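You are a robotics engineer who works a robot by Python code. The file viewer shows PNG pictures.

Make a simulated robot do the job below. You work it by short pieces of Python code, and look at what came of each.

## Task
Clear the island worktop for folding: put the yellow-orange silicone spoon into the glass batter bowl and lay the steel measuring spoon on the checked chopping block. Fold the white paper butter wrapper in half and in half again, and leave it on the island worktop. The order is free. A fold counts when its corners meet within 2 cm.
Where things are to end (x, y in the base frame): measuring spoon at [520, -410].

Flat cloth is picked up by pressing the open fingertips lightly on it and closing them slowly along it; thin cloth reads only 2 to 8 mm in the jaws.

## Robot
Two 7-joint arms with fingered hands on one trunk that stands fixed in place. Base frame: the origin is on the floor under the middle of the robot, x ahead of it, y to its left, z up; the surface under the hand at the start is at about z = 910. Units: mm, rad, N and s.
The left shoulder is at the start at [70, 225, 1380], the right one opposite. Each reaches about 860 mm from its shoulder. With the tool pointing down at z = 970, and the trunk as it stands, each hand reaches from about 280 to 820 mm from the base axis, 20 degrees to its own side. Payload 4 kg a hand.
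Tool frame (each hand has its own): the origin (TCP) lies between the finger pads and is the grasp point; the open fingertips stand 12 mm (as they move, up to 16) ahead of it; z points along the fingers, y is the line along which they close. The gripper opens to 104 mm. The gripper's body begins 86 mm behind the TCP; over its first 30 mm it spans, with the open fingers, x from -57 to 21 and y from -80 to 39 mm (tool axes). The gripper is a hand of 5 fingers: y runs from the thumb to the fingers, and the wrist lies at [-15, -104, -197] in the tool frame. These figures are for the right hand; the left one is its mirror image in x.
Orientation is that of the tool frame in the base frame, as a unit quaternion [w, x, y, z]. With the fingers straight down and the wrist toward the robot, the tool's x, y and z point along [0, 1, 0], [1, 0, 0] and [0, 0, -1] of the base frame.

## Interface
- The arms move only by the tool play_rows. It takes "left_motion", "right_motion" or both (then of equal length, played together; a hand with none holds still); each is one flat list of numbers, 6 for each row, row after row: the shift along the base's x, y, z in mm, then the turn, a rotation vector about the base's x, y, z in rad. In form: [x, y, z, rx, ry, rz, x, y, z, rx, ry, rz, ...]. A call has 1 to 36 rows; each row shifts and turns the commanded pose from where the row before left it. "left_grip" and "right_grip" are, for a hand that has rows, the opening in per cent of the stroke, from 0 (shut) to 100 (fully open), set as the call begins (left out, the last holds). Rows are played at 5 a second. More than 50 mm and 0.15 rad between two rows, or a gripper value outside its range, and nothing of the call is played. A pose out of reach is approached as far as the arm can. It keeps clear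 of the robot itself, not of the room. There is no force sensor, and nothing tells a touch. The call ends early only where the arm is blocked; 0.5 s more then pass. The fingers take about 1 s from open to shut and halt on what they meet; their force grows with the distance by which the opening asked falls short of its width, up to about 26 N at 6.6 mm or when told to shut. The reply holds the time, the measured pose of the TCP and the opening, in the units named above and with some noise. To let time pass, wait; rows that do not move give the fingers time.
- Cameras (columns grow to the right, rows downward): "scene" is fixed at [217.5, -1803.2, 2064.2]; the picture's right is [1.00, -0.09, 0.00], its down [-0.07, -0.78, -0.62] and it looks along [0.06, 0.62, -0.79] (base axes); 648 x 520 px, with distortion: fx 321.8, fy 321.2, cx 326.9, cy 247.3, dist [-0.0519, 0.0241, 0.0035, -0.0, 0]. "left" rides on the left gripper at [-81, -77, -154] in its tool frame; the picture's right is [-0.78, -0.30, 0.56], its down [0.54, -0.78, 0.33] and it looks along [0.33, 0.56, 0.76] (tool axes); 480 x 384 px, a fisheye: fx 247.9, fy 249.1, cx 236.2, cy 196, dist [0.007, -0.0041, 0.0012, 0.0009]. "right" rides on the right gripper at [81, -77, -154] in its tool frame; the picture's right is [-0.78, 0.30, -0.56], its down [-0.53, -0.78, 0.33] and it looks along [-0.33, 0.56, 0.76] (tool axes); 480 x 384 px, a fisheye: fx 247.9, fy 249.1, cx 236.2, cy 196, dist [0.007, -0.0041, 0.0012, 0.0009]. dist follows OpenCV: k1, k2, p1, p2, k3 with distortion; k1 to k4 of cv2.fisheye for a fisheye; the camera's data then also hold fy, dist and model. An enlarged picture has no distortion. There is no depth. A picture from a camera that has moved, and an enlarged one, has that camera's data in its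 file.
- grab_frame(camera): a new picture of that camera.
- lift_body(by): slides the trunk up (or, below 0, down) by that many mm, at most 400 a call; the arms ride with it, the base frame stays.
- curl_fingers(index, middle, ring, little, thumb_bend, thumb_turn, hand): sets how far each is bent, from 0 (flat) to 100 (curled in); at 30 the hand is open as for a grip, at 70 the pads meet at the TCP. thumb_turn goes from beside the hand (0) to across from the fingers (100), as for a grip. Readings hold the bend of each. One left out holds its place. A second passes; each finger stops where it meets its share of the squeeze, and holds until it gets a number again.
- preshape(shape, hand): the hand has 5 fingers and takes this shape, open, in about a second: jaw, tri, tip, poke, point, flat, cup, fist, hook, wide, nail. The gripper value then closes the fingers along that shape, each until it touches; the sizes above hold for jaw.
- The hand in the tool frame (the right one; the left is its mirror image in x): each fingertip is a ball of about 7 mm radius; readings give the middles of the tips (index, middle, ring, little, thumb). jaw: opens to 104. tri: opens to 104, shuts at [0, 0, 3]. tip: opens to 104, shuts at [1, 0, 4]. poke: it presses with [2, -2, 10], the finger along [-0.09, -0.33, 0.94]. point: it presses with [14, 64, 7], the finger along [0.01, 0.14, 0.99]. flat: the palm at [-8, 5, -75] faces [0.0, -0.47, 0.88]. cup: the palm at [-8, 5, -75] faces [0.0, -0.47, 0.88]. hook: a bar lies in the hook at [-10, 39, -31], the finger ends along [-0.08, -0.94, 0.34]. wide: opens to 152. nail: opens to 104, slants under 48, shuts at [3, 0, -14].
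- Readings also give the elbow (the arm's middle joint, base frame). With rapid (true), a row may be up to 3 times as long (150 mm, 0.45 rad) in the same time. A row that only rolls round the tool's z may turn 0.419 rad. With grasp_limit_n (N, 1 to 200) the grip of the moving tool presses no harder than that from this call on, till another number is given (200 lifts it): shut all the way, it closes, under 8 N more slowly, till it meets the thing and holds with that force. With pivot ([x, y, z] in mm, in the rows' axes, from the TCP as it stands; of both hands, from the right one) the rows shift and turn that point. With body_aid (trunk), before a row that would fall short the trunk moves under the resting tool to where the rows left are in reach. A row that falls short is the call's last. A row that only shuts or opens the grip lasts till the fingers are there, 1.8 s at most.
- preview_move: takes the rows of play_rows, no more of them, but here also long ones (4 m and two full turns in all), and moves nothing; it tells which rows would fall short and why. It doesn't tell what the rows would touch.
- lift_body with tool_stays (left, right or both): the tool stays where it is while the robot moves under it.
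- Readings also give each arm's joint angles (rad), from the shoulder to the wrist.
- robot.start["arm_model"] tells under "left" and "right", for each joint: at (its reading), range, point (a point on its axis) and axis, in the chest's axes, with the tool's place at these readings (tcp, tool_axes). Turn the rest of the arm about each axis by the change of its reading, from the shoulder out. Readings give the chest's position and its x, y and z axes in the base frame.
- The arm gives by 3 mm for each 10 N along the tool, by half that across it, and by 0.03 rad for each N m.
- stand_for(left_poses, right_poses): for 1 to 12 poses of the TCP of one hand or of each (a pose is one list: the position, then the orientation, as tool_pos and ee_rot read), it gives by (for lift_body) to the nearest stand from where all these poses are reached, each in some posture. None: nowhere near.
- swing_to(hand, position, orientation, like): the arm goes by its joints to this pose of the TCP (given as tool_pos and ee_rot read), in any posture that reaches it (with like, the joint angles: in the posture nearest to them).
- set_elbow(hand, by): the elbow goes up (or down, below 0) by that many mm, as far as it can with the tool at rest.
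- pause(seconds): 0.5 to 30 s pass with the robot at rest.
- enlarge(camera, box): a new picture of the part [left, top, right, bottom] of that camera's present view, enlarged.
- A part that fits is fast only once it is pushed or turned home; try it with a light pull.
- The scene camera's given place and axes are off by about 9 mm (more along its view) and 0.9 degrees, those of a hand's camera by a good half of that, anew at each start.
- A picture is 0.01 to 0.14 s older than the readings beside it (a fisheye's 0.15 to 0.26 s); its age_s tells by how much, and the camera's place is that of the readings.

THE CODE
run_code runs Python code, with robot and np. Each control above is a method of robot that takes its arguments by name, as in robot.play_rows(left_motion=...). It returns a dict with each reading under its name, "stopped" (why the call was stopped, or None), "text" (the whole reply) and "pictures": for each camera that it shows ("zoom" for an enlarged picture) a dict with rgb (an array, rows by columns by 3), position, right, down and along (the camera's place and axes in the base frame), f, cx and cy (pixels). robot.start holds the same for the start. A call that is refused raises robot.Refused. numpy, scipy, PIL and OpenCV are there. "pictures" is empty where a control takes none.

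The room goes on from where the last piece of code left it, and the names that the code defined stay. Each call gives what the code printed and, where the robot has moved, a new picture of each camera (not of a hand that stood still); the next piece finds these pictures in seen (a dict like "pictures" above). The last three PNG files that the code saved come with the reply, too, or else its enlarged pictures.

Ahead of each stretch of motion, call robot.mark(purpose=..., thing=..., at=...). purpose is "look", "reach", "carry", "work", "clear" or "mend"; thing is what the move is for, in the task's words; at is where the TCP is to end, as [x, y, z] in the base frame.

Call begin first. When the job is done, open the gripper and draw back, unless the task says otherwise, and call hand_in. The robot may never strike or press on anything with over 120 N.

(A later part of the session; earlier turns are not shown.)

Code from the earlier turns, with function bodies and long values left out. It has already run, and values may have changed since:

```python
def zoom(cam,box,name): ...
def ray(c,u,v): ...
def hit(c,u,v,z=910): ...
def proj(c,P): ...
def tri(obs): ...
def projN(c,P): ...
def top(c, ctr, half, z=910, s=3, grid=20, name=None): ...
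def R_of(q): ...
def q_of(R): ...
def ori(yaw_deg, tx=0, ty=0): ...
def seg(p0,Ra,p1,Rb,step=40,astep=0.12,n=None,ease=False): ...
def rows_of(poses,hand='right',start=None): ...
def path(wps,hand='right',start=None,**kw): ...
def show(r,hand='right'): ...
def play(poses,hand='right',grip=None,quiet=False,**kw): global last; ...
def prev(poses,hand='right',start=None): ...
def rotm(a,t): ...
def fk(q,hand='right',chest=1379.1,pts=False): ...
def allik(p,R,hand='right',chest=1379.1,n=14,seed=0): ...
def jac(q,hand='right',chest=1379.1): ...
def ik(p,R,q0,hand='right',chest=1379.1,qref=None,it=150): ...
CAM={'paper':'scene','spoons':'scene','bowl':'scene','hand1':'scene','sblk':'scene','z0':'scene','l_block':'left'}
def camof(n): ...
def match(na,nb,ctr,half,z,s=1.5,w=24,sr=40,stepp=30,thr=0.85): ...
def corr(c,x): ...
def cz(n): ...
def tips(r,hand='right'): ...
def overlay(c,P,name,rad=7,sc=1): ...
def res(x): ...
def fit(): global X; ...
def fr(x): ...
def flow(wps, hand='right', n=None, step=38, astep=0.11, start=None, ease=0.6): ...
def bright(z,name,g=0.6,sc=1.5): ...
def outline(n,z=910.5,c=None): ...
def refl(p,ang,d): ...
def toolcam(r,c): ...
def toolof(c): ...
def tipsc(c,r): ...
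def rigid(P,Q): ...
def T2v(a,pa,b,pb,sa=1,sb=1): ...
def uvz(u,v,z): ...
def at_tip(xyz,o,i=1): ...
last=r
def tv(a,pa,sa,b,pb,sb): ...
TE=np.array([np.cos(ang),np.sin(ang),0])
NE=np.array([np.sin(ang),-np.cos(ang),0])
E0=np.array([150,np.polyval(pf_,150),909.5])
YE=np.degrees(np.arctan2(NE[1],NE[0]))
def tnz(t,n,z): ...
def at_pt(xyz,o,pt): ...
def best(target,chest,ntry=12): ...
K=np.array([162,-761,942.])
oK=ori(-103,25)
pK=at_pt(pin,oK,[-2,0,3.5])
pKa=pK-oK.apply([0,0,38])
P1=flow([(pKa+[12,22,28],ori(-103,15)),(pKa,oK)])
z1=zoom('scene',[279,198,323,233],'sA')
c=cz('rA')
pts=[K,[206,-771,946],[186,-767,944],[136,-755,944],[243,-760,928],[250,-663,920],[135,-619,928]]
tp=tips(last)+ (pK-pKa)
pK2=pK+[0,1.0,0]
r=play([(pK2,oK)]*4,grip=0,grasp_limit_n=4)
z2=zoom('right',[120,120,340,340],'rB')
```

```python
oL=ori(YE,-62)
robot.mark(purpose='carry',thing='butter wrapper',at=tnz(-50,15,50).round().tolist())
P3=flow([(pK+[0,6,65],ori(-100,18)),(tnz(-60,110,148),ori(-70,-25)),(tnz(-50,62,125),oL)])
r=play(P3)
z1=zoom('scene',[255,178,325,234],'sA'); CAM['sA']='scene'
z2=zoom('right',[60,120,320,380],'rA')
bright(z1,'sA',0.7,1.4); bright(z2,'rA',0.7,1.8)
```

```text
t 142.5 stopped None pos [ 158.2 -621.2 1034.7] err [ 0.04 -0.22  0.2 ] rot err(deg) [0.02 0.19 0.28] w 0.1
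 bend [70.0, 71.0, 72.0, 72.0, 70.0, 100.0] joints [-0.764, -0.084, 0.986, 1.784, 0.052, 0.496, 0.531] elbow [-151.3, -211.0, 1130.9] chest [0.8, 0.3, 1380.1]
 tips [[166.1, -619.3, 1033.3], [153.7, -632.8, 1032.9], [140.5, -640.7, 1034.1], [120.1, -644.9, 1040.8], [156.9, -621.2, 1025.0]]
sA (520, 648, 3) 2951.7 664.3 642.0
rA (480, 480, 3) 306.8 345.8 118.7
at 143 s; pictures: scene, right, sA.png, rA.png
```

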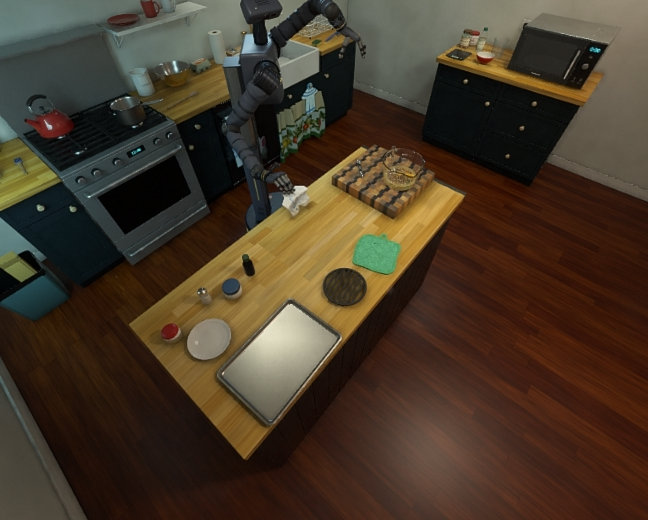

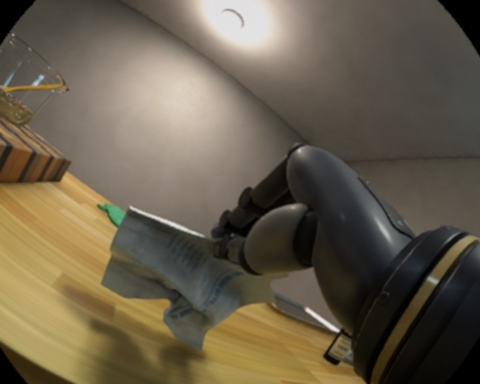

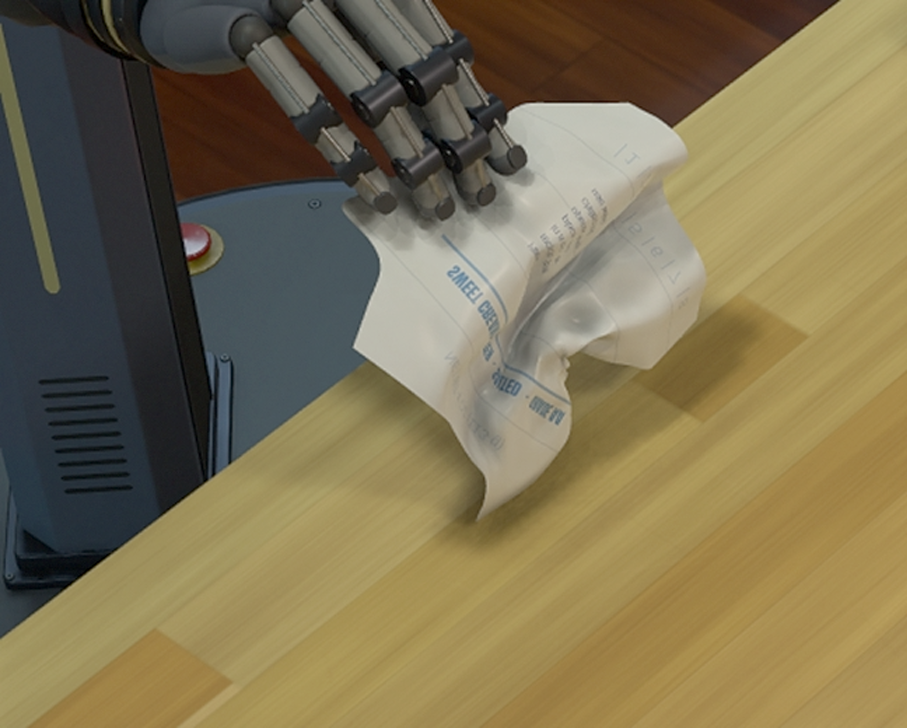

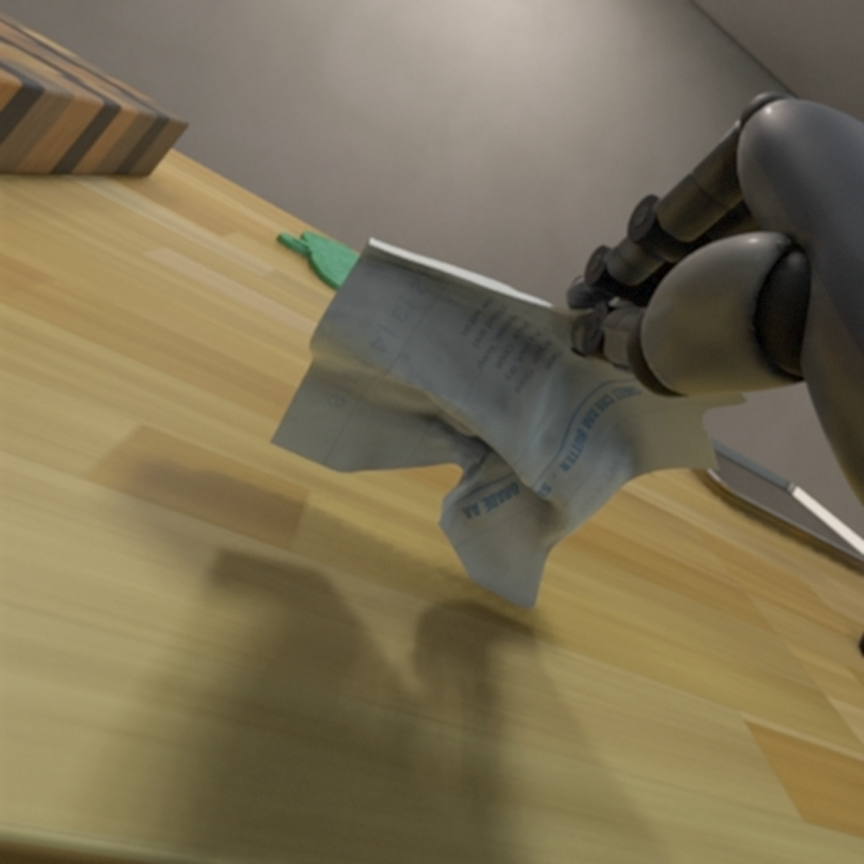

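```python
def TNZ(P): 
    d=np.array(P)-E0; return np.array([d@TE,d@NE,d[2]])
for nm,a,b in [('F',(697,318),(272,442)),('A',(478,520),(533,607)),('N',(355,347),(712,468)),('I',(628,103),(370,240)),('D',(565,357),(460,465)),('E',(650,369),(345,472)),('C',(571,425),(440,525)),('L',(343,207),(745,399))]:
    P,e=tv('sA',a,1.4,'rA',b,1.8); print(nm,TNZ(P).round(),round(e,1))
print('cam',TNZ(cz('rA')['position']).round())
```

```text
F [ 13. 102.  23.] 0.2
A [-109.   98.    4.] 0.3
N [-130.   69.   92.] 1.4
I [ 24.  63. 104.] 1.0
D [-49.  94.  44.] 1.9
E [-16. 105.  20.] 1.8
C [-57. 101.  18.] 1.3
L [-102.   38.  123.] 0.5
cam [  23. -116.  130.]
at 143 s; pictures: none, as the robot has not moved
```

```python
P4=flow([(tnz(-50,64,114),ori(YE,-74)),(tnz(-50,36,82),ori(YE,-74)),(tnz(-50,12,47),ori(YE,-66))],step=14,astep=0.08)
print(len(P4)); rr=prev(P4)
if 'every row' in rr['text']:
    r=play(P4)
    z1=zoom('scene',[255,178,325,234],'sA'); CAM['sA']='scene'
    z2=zoom('right',[60,120,320,380],'rA')
    bright(z1,'sA',0.7,1.4); bright(z2,'rA',0.7,1.8)
```

```text
11
every row is in reach
right fingertips at the last pose, as now bent (base frame): [[130.0, -583.0, 955.0], [118.0, -596.0, 955.0], [104.0, -605.0, 956.0], [84.0, -608.0, 962.0], [122.0, -586.0, 946.0]]
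t 145.2 stopped None pos [ 122.5 -583.9  955.5] err [-0.45  1.58 -1.  ] rot err(deg) [-0.11  0.25 -0.11] w 0.1
 bend [70.0, 71.0, 72.0, 72.0, 70.0, 100.0] joints [-0.813, -0.024, 0.744, 1.475, 0.379, 0.904, 0.216] elbow [-161.7, -229.2, 1141.2] chest [0.6, 0.4, 1380.2]
 tips [[130.5, -582.1, 954.4], [118.0, -595.6, 954.1], [104.7, -603.3, 955.0], [84.0, -607.1, 961.0], [121.6, -584.4, 945.8]]
sA (520, 648, 3) 2951.7 664.3 642.0
rA (480, 480, 3) 306.8 345.8 118.7
at 145 s; pictures: scene, right, sA.png, rA.png
```

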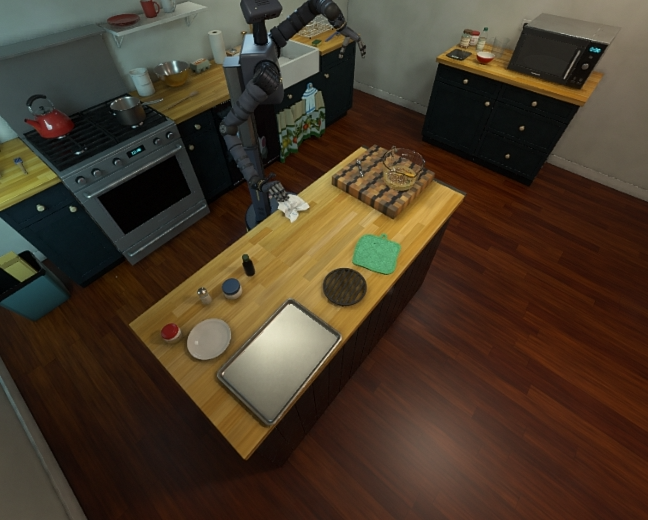

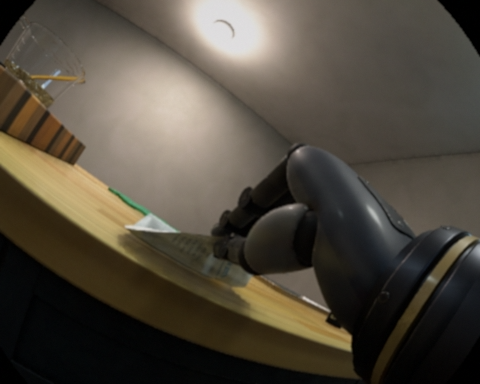

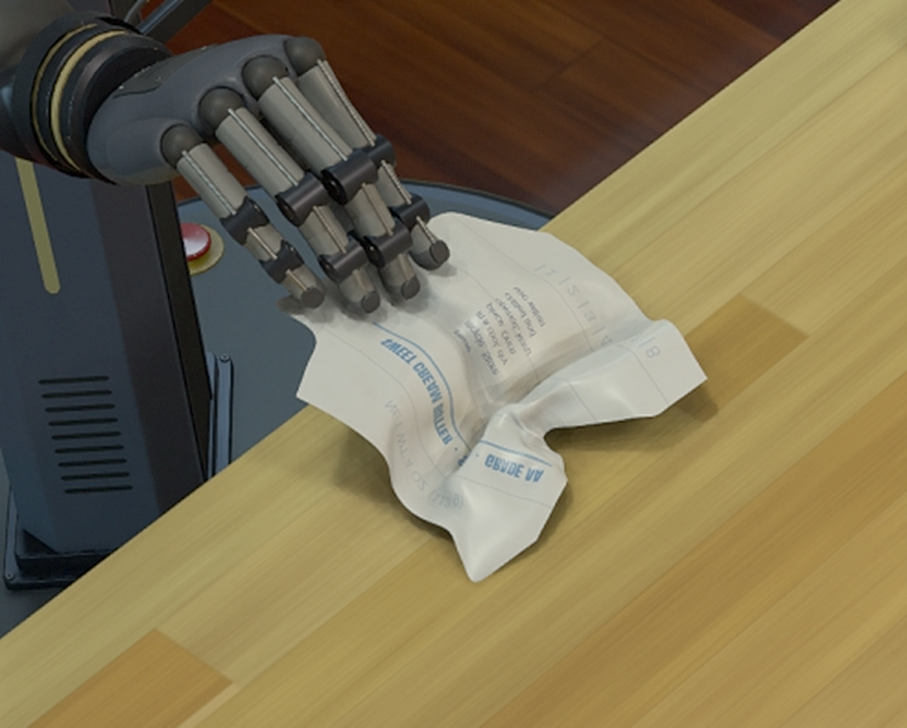

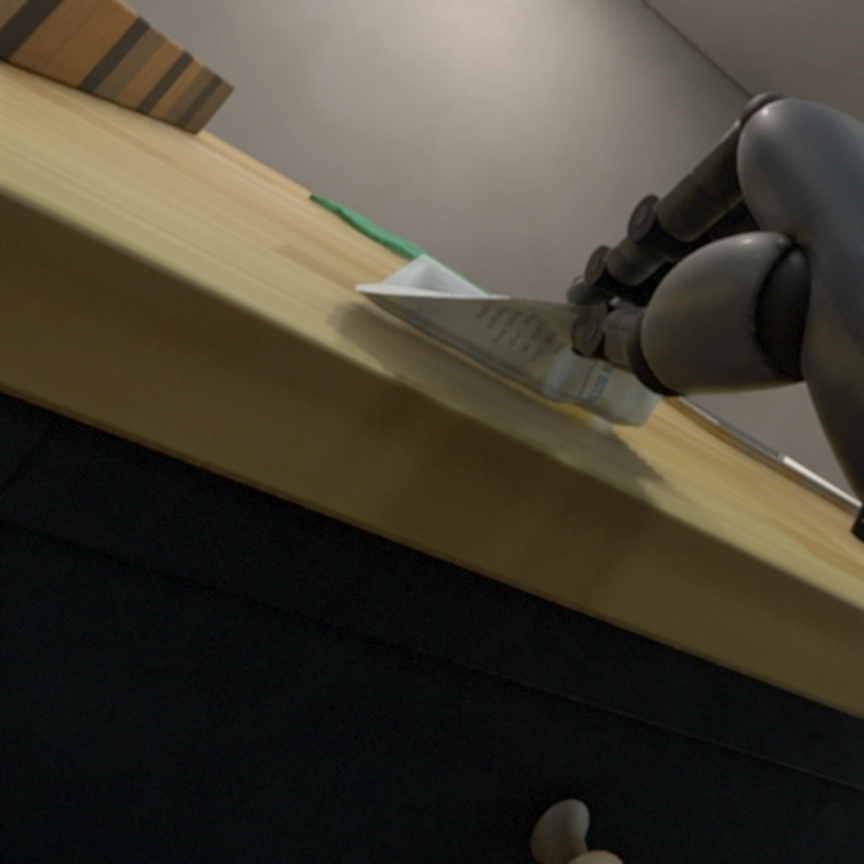

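```python
def thumb_y(g): return -(8+0.52*g)
def pose_thumb(t,n,z,tx,g,yaw=YE):
    o=ori(yaw,tx); return (at_pt(tnz(t,n,z),o,[0,thumb_y(g),3]),o)
robot.mark(purpose='clear',thing='butter wrapper',at=pose_thumb(-50,-14,27,-18,60)[0].round().tolist())
R_=[pose_thumb(-50,*a) for a in [(7,33,-62,15),(3,30,-56,35),(-2,28,-49,55),(-6,26,-41,60),(-10,26,-33,60),(-12,26,-26,60),(-13.5,26.5,-21,60),(-14,27,-18,60)]]
for p,o in R_: print(TNZ(p).round(1))
r=play(R_,grip=60,grasp_limit_n=200)
print([TNZ(p).round(1) for p in tips(r)])
z1=zoom('scene',[262,185,322,233],'sA'); CAM['sA']='scene'
z2=zoom('right',[80,120,320,360],'rA')
bright(z1,'sA',0.7,1.4); bright(z2,'rA',0.7,1.8)
```

```text
[-50.   11.8  48.4]
[-50.   15.2  53.4]
[-50.   19.7  57.6]
[-50.   21.6  54. ]
[-50.   21.2  49.9]
[-50.   21.9  45.9]
[-50.   22.   43.3]
[-50.   22.4  42. ]
t 147.2 stopped None pos [ 129.4 -592.4  952.7] err [-0.84  0.44  1.23] rot err(deg) [ 0.08 -0.    0.12] w 63.0
 bend [46.0, 46.0, 46.0, 46.0, 45.0, 100.0] joints [-1.058, 0.14, 0.848, 1.977, 0.632, -0.325, 0.222] elbow [-205.9, -286.1, 1208.3] chest [0.6, -0.1, 1380.0]
 tips [[160.6, -615.1, 961.0], [148.1, -627.1, 961.0], [136.9, -637.0, 964.0], [124.2, -647.8, 976.2], [103.7, -567.6, 937.8]]
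[array([-44.1,  59.5,  51.5]), array([-61.4,  59.2,  51.5]), array([-76.4,  58.4,  54.5]), array([-92.9,  57.1,  66.7]), array([-51.1, -14.3,  28.3])]
sA (520, 648, 3) 3443.6 699.4 672.5
rA (480, 480, 3) 369.1 326.5 136.7
at 148 s; pictures: scene, right, sA.png, rA.png
```

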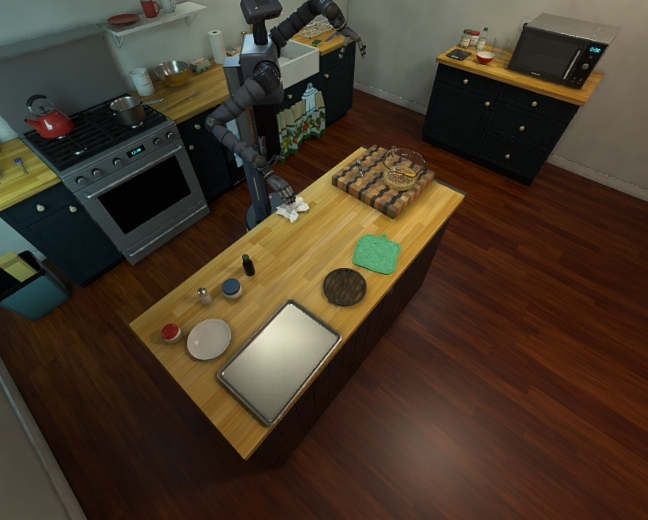

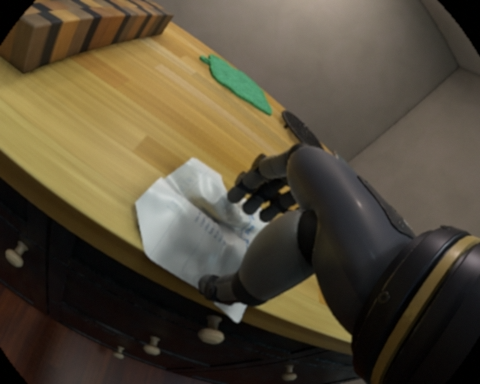

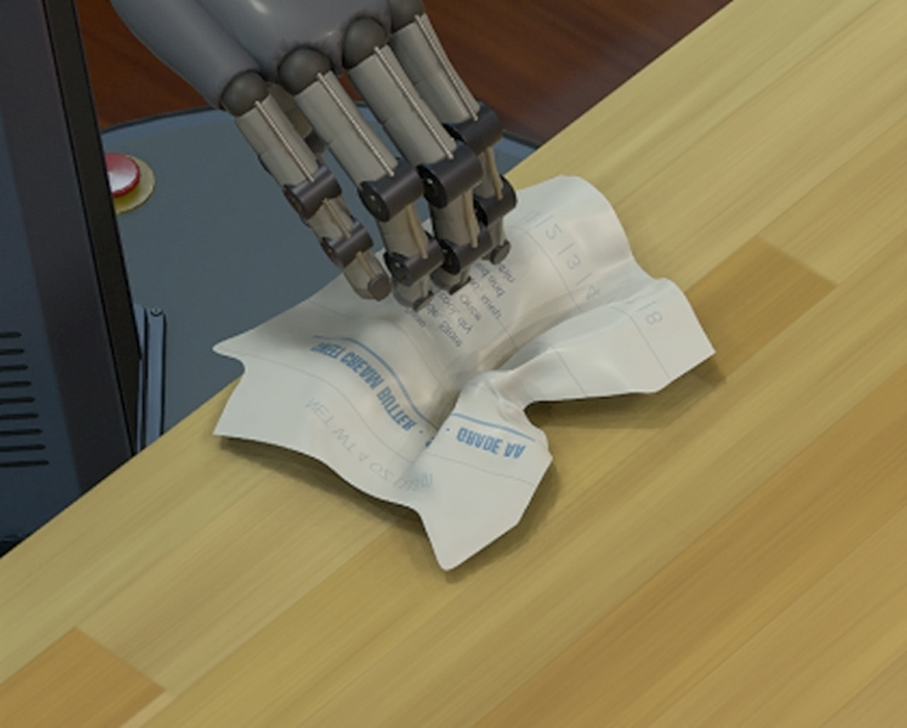

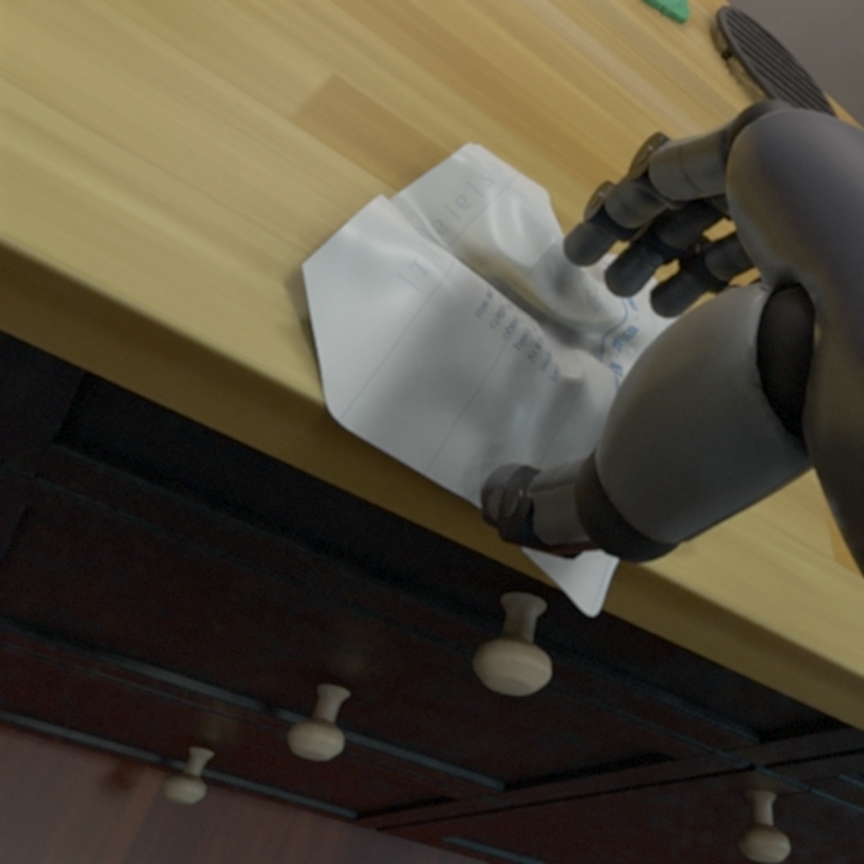

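```python
z1=zoom('scene',[273,194,313,226],'sA'); CAM['sA']='scene'
z2=zoom('right',[125,150,265,290],'rA')
z3=zoom('right',[80,120,320,360],'rB')
bright(z1,'sA',0.8,1.5); bright(z2,'rA',0.8,2);bright(z3,'rB',0.8,1.8)
```

```text
sA (520, 648, 3) 4795.6 830.8 818.6
rA (480, 480, 3) 762.8 386.5 153.6
rB (480, 480, 3) 369.1 326.5 136.7
at 148 s; pictures: sA.png, rA.png, rB.png
```

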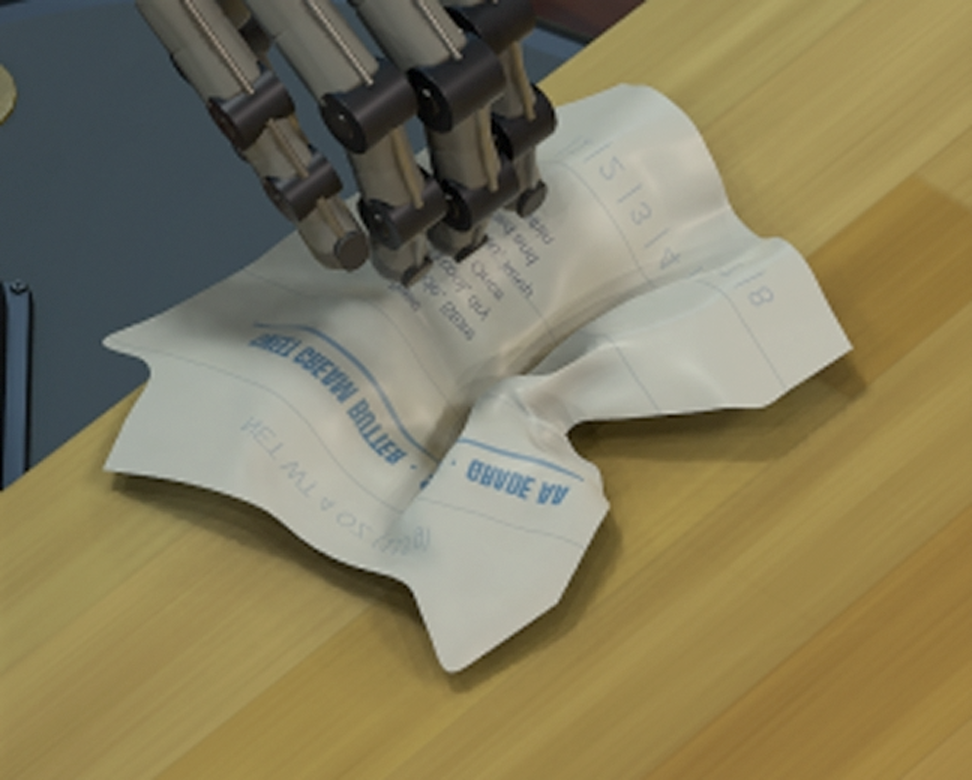

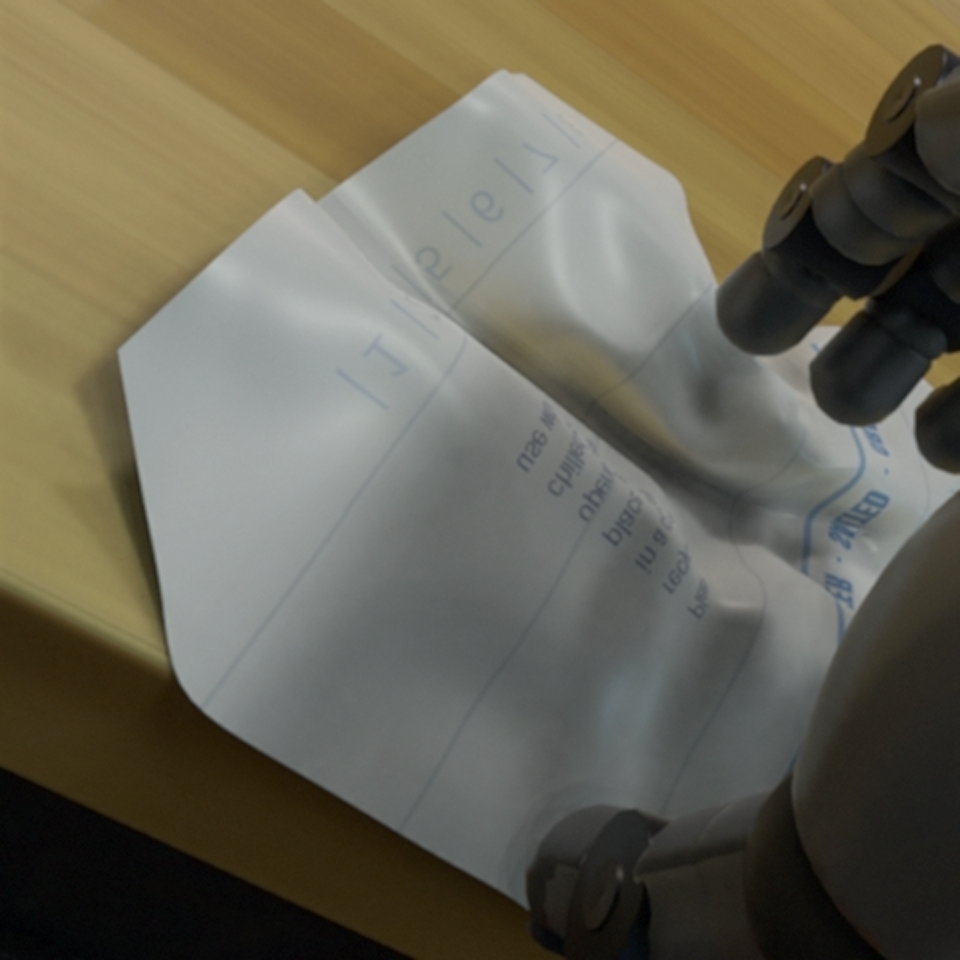

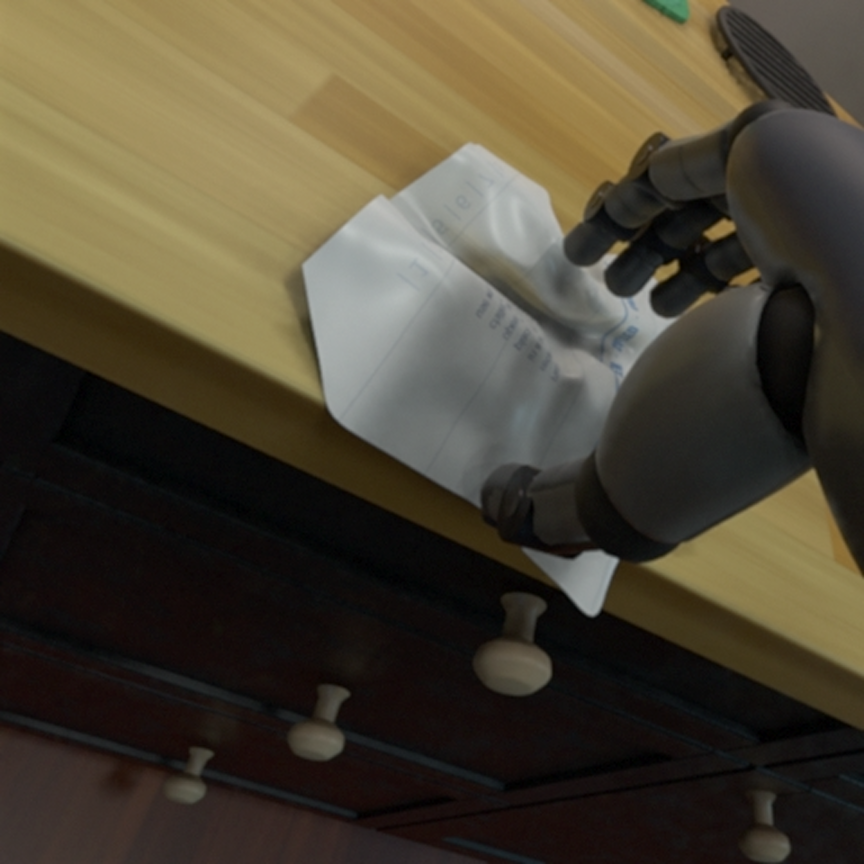

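```python
for nm,a,b in [('I',(622,84),(118,352)),('F',(852,347),(524,74)),('E',(765,407),(682,183)),('1',(575,148),(385,357)),('dot1',(413,468),(843,568)),('dot2',(452,463),(886,475)),('bar78',(748,287),(565,130)),('bar45',(686,275),(405,285)),('V1end',(695,125),(300,190)),('valleyend',(745,228),(322,197))]:
    P,e=tv('sA',a,1.5,'rA',b,2); print(nm,TNZ(P).round(),round(e,1))
P,e=tv('sA',(102,342),1.5,'rB',(595,615),1.8); print('L',TNZ(P).round(),e)
c=cz('sA')
for nm,a,zs in [('A',(452,672),(3,8)),('N',(104,469),(3,8)),('D',(570,430),(10,20)),('4',(668,260),(2,6)),('C',(608,507),(3,8)),('pleat',(505,378),(20,28)),('V2end-',(408,583),(15,22)),('valley-',(360,568),(3,10)),('V1end-',(255,503),(15,22))]:
    print(nm,[TNZ(hit(c,a[0]/1.5,a[1]/1.5,909.5+z)).round() for z in zs])
# edge check
c=cz('rB')
for a in [(0,240),(150,312),(320,398),(700,555),(860,622)]: print('edge',TNZ(hit(c,a[0]/1.8,a[1]/1.8,909.5)).round(1))
```

```text
I [20. 27. 13.] 0.2
F [-10. 126.  14.] 0.2
E [-42. 125.  17.] 3.0
1 [-8. 40. 22.] 0.8
dot1 [-96.  70.   7.] 0.8
dot2 [-96.  84.  17.] 0.2
bar78 [-18. 103.  25.] 0.6
bar45 [-9. 74.  4.] 0.4
V1end [13. 57. 24.] 0.0
valleyend [ 8. 77.  8.] 0.6
L [-105.  -19.   -4.] 0.1
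A [array([-132.,  118.,    3.]), array([-135.,  121.,    8.])]
N [array([-137.,   15.,    3.]), array([-140.,   20.,    8.])]
D [array([-67.,  92.,  10.]), array([-73.,  99.,  20.])]
4 [array([-7., 66.,  2.]), array([-10.,  69.,   6.])]
C [array([-74., 110.,   3.]), array([-77., 113.,   8.])]
pleat [array([-71.,  77.,  20.]), array([-76.,  83.,  28.])]
V2end- [array([-126.,  101.,   15.]), array([-131.,  106.,   22.])]
valley- [array([-122.,   81.,    3.]), array([-127.,   86.,   10.])]
V1end- [array([-130.,   58.,   15.]), array([-135.,   64.,   22.])]
edge [78.7  0.4  0. ]
edge [44.2  1.2  0. ]
edge [-2.5  1.3  0. ]
edge [-146.3   13.6    0. ]
edge [-237.4   21.1    0. ]
at 148 s; pictures: none, as the robot has not moved
```

```python
def fing_y(g): return 7+0.52*g
def pose_fing(t,n,z,tx,g,yaw=YE):
    # place of the point between index and middle tips
    o=ori(yaw,tx); return (at_pt(tnz(t,n,z),o,[-2.5,fing_y(g),3.5]),o)
yw=YE+3.5
pre=pose_fing(-64,87,52,4,24,yw)
robot.mark(purpose='reach',thing='butter wrapper',at=pose_fing(-64,87,8,4,24,yw)[0].round().tolist())
r=play(flow([(tnz(-54,40,58),ori(YE+1,-8)),pre],step=22),grip=24)
print([TNZ(p).round(1) for p in tips(r)])
z1=zoom('scene',[273,194,313,226],'sB'); CAM['sB']='scene'
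z2=zoom('right',[100,160,300,360],'rC'); CAM['rC']='right'
bright(z1,'sB',0.8,1.5); bright(z2,'rC',0.8,2)
```

```text
t 149.1 stopped None pos [ 153.  -633.1  965.3] err [-0.17  0.85 -1.05] rot err(deg) [ 0.24  0.07 -0.07] w 25.8
 bend [60.0, 60.0, 60.0, 60.0, 60.0, 100.0] joints [-0.965, 0.457, 1.002, 1.857, 0.925, -0.922, 0.106] elbow [-161.0, -386.7, 1205.0] chest [0.4, 0.4, 1380.0]
 tips [[171.1, -641.9, 960.2], [160.4, -654.3, 959.4], [150.3, -666.7, 962.9], [142.0, -680.6, 975.5], [138.0, -619.5, 964.0]]
[array([-55.5,  86. ,  50.7]), array([-71.9,  87.2,  49.9]), array([-87.7,  88.9,  53.4]), array([-103.4,   92.9,   66. ]), array([-63.3,  46.7,  54.5])]
sB (520, 648, 3) 4795.6 830.8 818.6
rC (480, 480, 3) 459.0 337.7 74.6
at 149 s; pictures: scene, right, sB.png, rC.png
```

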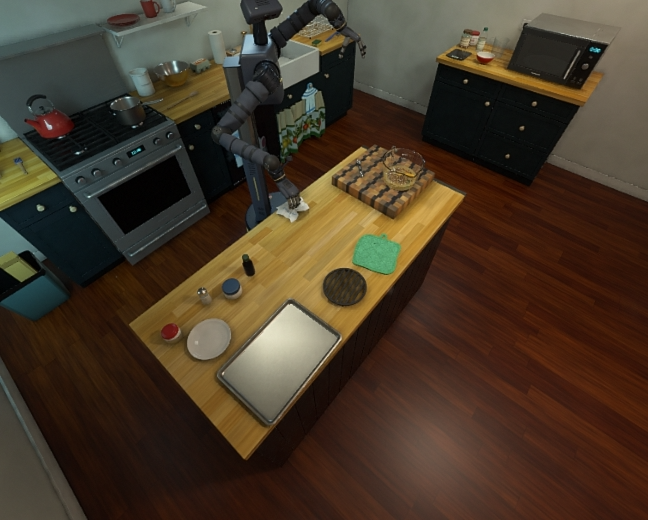

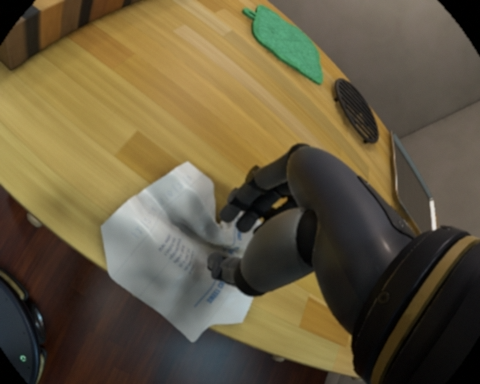

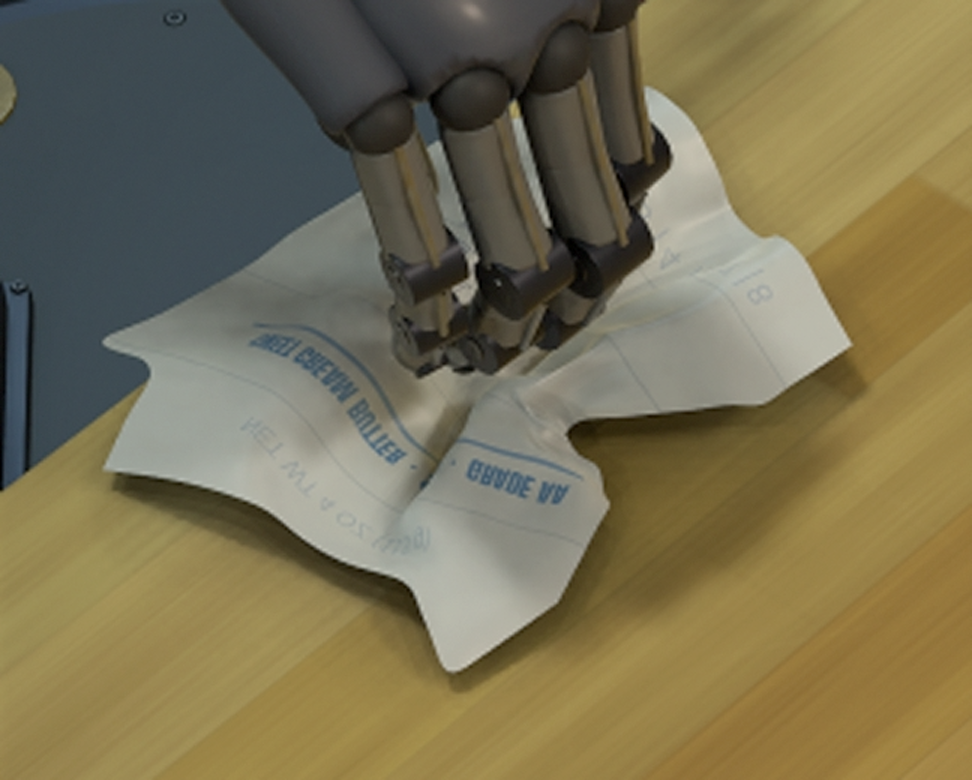

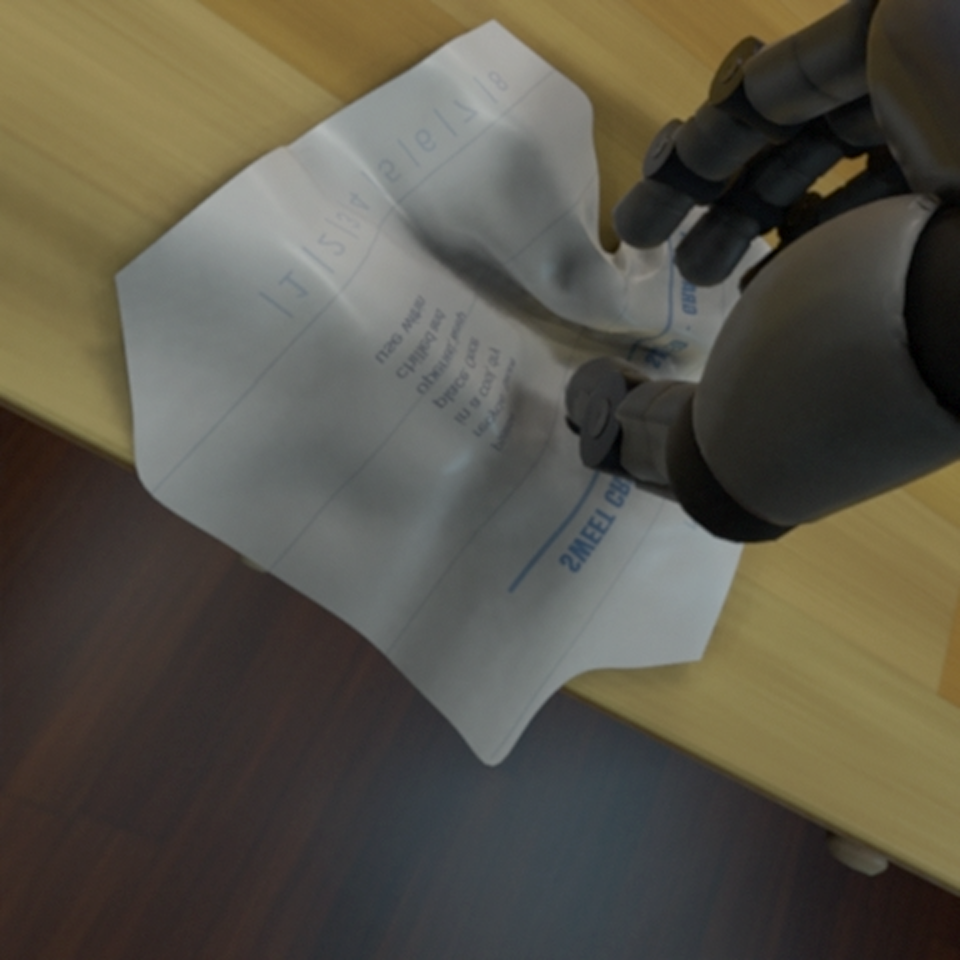

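```python
for nm,a,b in [('N',(104,469),(701,659)),('L',(102,342),(492,765)),('D',(570,430),(612,253)),('E',(765,407),(591,102)),('F',(852,347),(494,20)),('I',(622,84),(115,276)),('line start',(252,326),(510,592)),('recycle end',(470,340),(515,360)),('cool end',(488,315),(497,347)),('keep end',(532,296),(462,312)),('Please end',(417,311),(512,410)),('4',(668,260),(358,203)),('8',(762,295),(497,80)),('dot2',(452,463),(685,331))]:
    P,e=tv('sA',a,1.5,'rC',b,2); print(nm,TNZ(P).round(),round(e,1))
for nm,a,b in [('Please start',(695,615),(496,450)),('recycle start',(668,592),(476,435)),('use start',(520,468),(378,360))]:
    P,e=tv('rA',a,2,'rC',b,2); print(nm,TNZ(P).round(),round(e,1))
c=cz('rC')
for z in (8,15,22): print(z,[ (proj(c,p-[0,0,p[2]-909.5-z])*2).round() for p in tips(last)])
```

```text
N [-139.   19.    7.] 0.4
L [-104.  -20.   -5.] 0.5
D [-68.  93.  12.] 0.2
E [-40. 124.  17.] 1.9
F [ -9. 126.  14.] 0.8
I [21. 27. 13.] 1.0
line start [-86.  12.   6.] 0.7
recycle end [-60.  56.  10.] 0.9
cool end [-53.  55.  12.] 0.8
keep end [-42.  58.  12.] 0.8
Please end [-63.  44.  14.] 1.2
4 [-9. 68.  5.] 0.8
8 [-17. 107.  24.] 0.7
dot2 [-94.  84.  16.] 0.5
Please start [-63.  35.  16.] 0.6
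recycle start [-58.  35.  17.] 0.9
use start [-30.  37.  21.] 0.8
8 [array([557., 252.]), array([609., 282.]), array([657., 308.]), array([706., 326.]), array([508., 405.])]
15 [array([569., 246.]), array([621., 277.]), array([671., 304.]), array([721., 323.]), array([520., 404.])]
22 [array([581., 241.]), array([635., 273.]), array([685., 301.]), array([736., 319.]), array([532., 402.])]
at 149 s; pictures: none, as the robot has not moved
```

```python
robot.mark(purpose='work',thing='butter wrapper',at=pose_fing(-64,90,7.5,2,41,yw)[0].round().tolist())
r=play([pose_fing(-64,84,42,-1,24,yw),pose_fing(-64,82,32,-6,24,yw),pose_fing(-64,82,25,-6,24,yw)],quiet=True)
r=play([pose_fing(-64,86,17,-3,32,yw)],grip=32,quiet=True)
r=play([pose_fing(-64,90,10,1,41,yw),pose_fing(-64,90,7.5,2,41,yw)],grip=41)
print([TNZ(p).round(1) for p in tips(r)])
z1=zoom('scene',[273,194,313,226],'sB'); CAM['sB']='scene'
z2=zoom('right',[80,120,320,360],'rC'); CAM['rC']='right'
bright(z1,'sB',0.8,1.5); bright(z2,'rC',0.8,2)
```

```text
t 152.3 stopped None pos [ 147.9 -628.7  922.2] err [-0.68  1.4   0.71] rot err(deg) [-0.3  -0.15 -0.11] w 41.6
 bend [54.0, 54.0, 53.0, 54.0, 55.0, 100.0] joints [-0.86, 0.363, 0.946, 1.785, 0.859, -0.834, -0.007] elbow [-152.4, -356.9, 1172.9] chest [0.2, 0.8, 1380.3]
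 tips [[172.2, -643.2, 916.8], [161.4, -655.9, 918.4], [151.6, -668.0, 920.3], [142.5, -681.9, 933.3], [126.7, -609.6, 920.9]]
[array([-55.7,  87.6,   7.3]), array([-72.2,  89.1,   8.9]), array([-87.8,  90.7,  10.8]), array([-104.1,   94.2,   23.8]), array([-64.3,  31.7,  11.4])]
sB (520, 648, 3) 4795.6 830.8 818.6
rC (480, 480, 3) 369.1 326.5 136.7
at 152 s; pictures: scene, right, sB.png, rC.png
```

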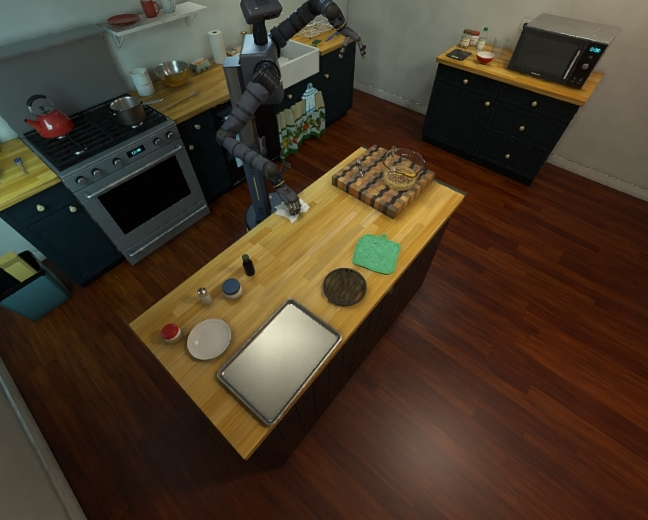

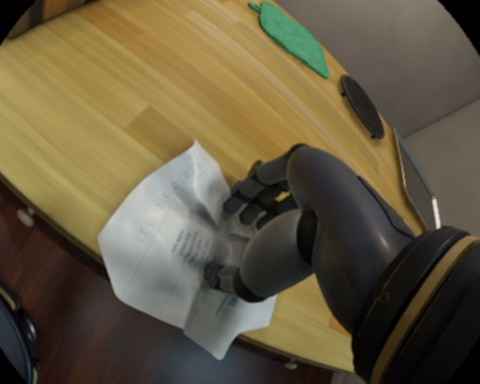

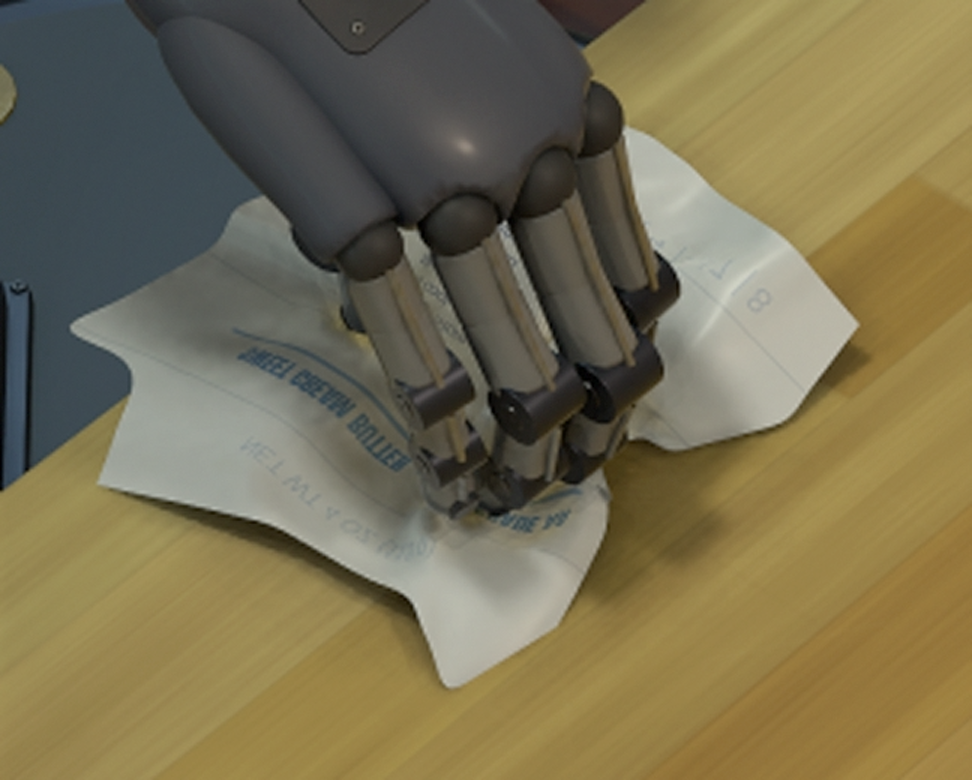

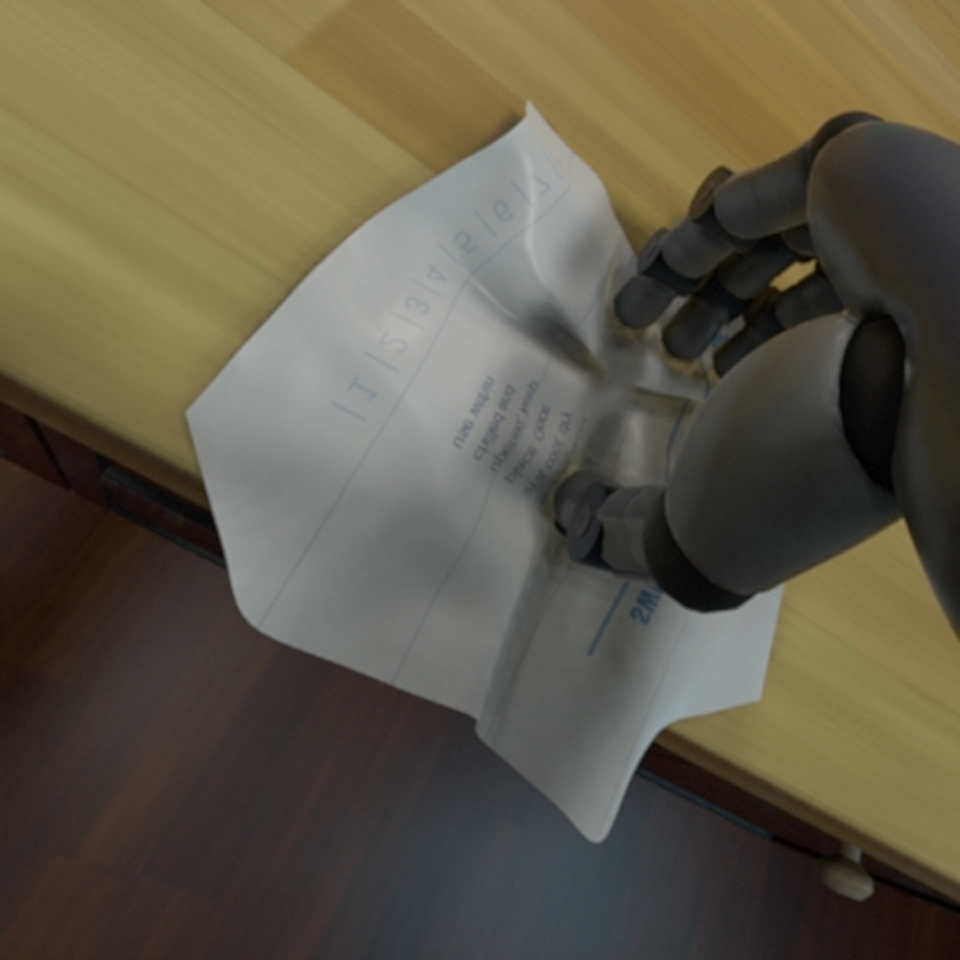

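```python
M={}
for nm,a,b in [('N',(99,485),(760,700)),('L',(70,329),(598,841)),('E',(785,422),(604,186)),('F',(859,324),(528,102)),('line start',(232,329),(589,654)),('8',(760,301),(560,165)),('5',(668,245),(464,243))]:
    P,e=tv('sB',a,1.5,'rC',b,2); M[nm]=TNZ(P); print(nm,TNZ(P).round(),round(e,1))
c=cz('rC')
for nm,a,zs in [('I',(186,412),(3,10)),('bar45',(452,260),(2,8)),('bar34',(425,287),(2,8)),('recycle end',(583,415),(1,5)),('keep end',(535,382),(1,5)),('step',(650,392),(1,6)),('K',(476,722),(10,20))]:
    print(nm,[TNZ(hit(c,a[0]/2,a[1]/2,909.5+z)).round() for z in zs])
c=cz('sB')
for nm,a,zs in [('A',(450,688),(2,6)),('BUTTER end',(405,462),(2,6)),('V2end-',(412,600),(8,14)),('V1end-',(270,525),(8,14))]:
    print(nm,[TNZ(hit(c,a[0]/1.5,a[1]/1.5,909.5+z)).round() for z in zs])
z2=zoom('right',[185,175,275,265],'rD'); CAM['rD']='right'; bright(z2,'rD',0.6,1.6)
```

```text
N [-140.   16.    1.] 0.2
L [-108.  -26.   -2.] 0.0
E [-31. 121.   2.] 2.2
F [ -0. 119.  10.] 0.3
line start [-87.   5.   2.] 0.5
8 [-16. 103.  18.] 0.2
5 [-9. 70. 11.] 1.6
I [array([17.,  9.,  3.]), array([17.,  8., 10.])]
bar45 [array([-8., 70.,  2.]), array([-8., 67.,  8.])]
bar34 [array([-7., 60.,  2.]), array([-6., 57.,  8.])]
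recycle end [array([-59.,  55.,   1.]), array([-57.,  54.,   5.])]
keep end [array([-43.,  55.,   1.]), array([-42.,  54.,   5.])]
step [array([-74.,  72.,   1.]), array([-72.,  70.,   6.])]
K [array([-64., -16.,  10.]), array([-59., -16.,  20.])]
A [array([-135.,  120.,    2.]), array([-137.,  123.,    6.])]
BUTTER end [array([-92.,  65.,   2.]), array([-95.,  68.,   6.])]
V2end- [array([-125.,  100.,    8.]), array([-129.,  104.,   14.])]
V1end- [array([-129.,   60.,    8.]), array([-132.,   65.,   14.])]
rD (480, 480, 3) 1273.7 273.6 110.8
at 152 s; pictures: rD.png
```

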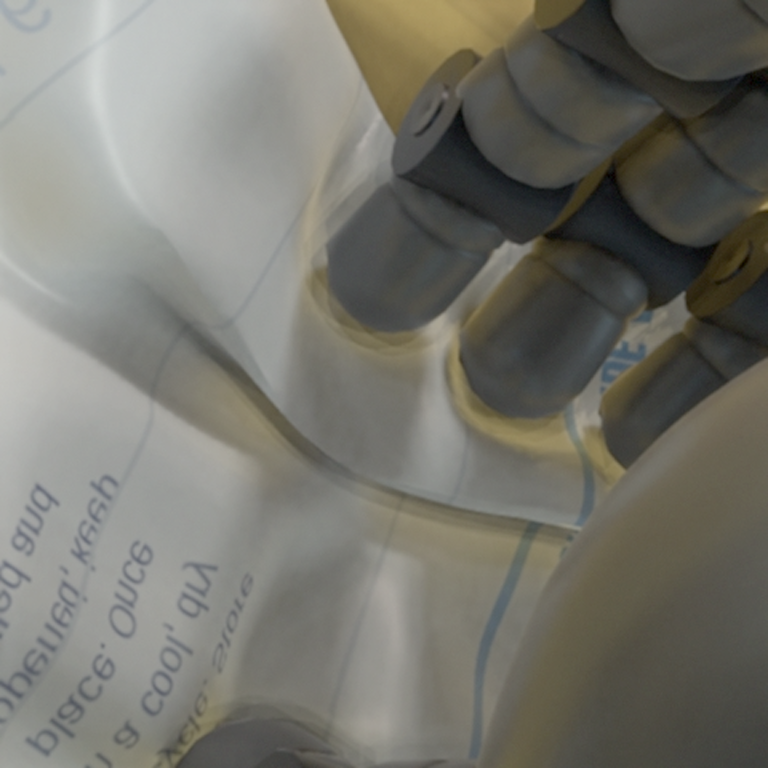

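```python
r=play([pose_fing(-64,90,6.8,-0.8,41,yw)],quiet=True)
r=play([pose_fing(-64,90,6.8,-0.7,48,yw)],grip=48,quiet=True)
r=play([pose_fing(-64,90,6.8,-0.6,55,yw)]*2,grip=55)
print([TNZ(p).round(1) for p in tips(r)])
z1=zoom('scene',[273,194,313,226],'sB'); CAM['sB']='scene'
z2=zoom('right',[80,120,320,360],'rC'); CAM['rC']='right'
z3=zoom('right',[185,175,275,265],'rD')
bright(z1,'sB',0.8,1.5); bright(z2,'rC',0.8,2); bright(z3,'rD',0.6,1.6)
```

```text
t 154.8 stopped None pos [ 143.3 -624.6  921.9] err [0.29 0.53 2.47] rot err(deg) [ 0.12 -0.05  0.04] w 59.0
 bend [48.0, 47.0, 49.0, 49.0, 47.0, 99.0] joints [-0.873, 0.325, 0.949, 1.798, 0.871, -0.782, -0.038] elbow [-157.9, -349.3, 1172.1] chest [-0.5, 0.6, 1378.9]
 tips [[173.8, -643.0, 918.3], [163.9, -657.6, 918.7], [150.9, -667.5, 922.5], [143.6, -681.2, 933.8], [113.3, -597.7, 918.6]]
[array([-54.4,  88.7,   8.8]), array([-71.8,  92. ,   9.2]), array([-87.9,  89.9,  13. ]), array([-102.7,   94.5,   24.3]), array([-65.5,  13.9,   9.1])]
sB (520, 648, 3) 4795.6 830.8 818.6
rC (480, 480, 3) 369.1 326.5 136.7
rD (480, 480, 3) 1273.7 273.6 110.8
at 156 s; pictures: scene, right, sB.png, rC.png, rD.png
```

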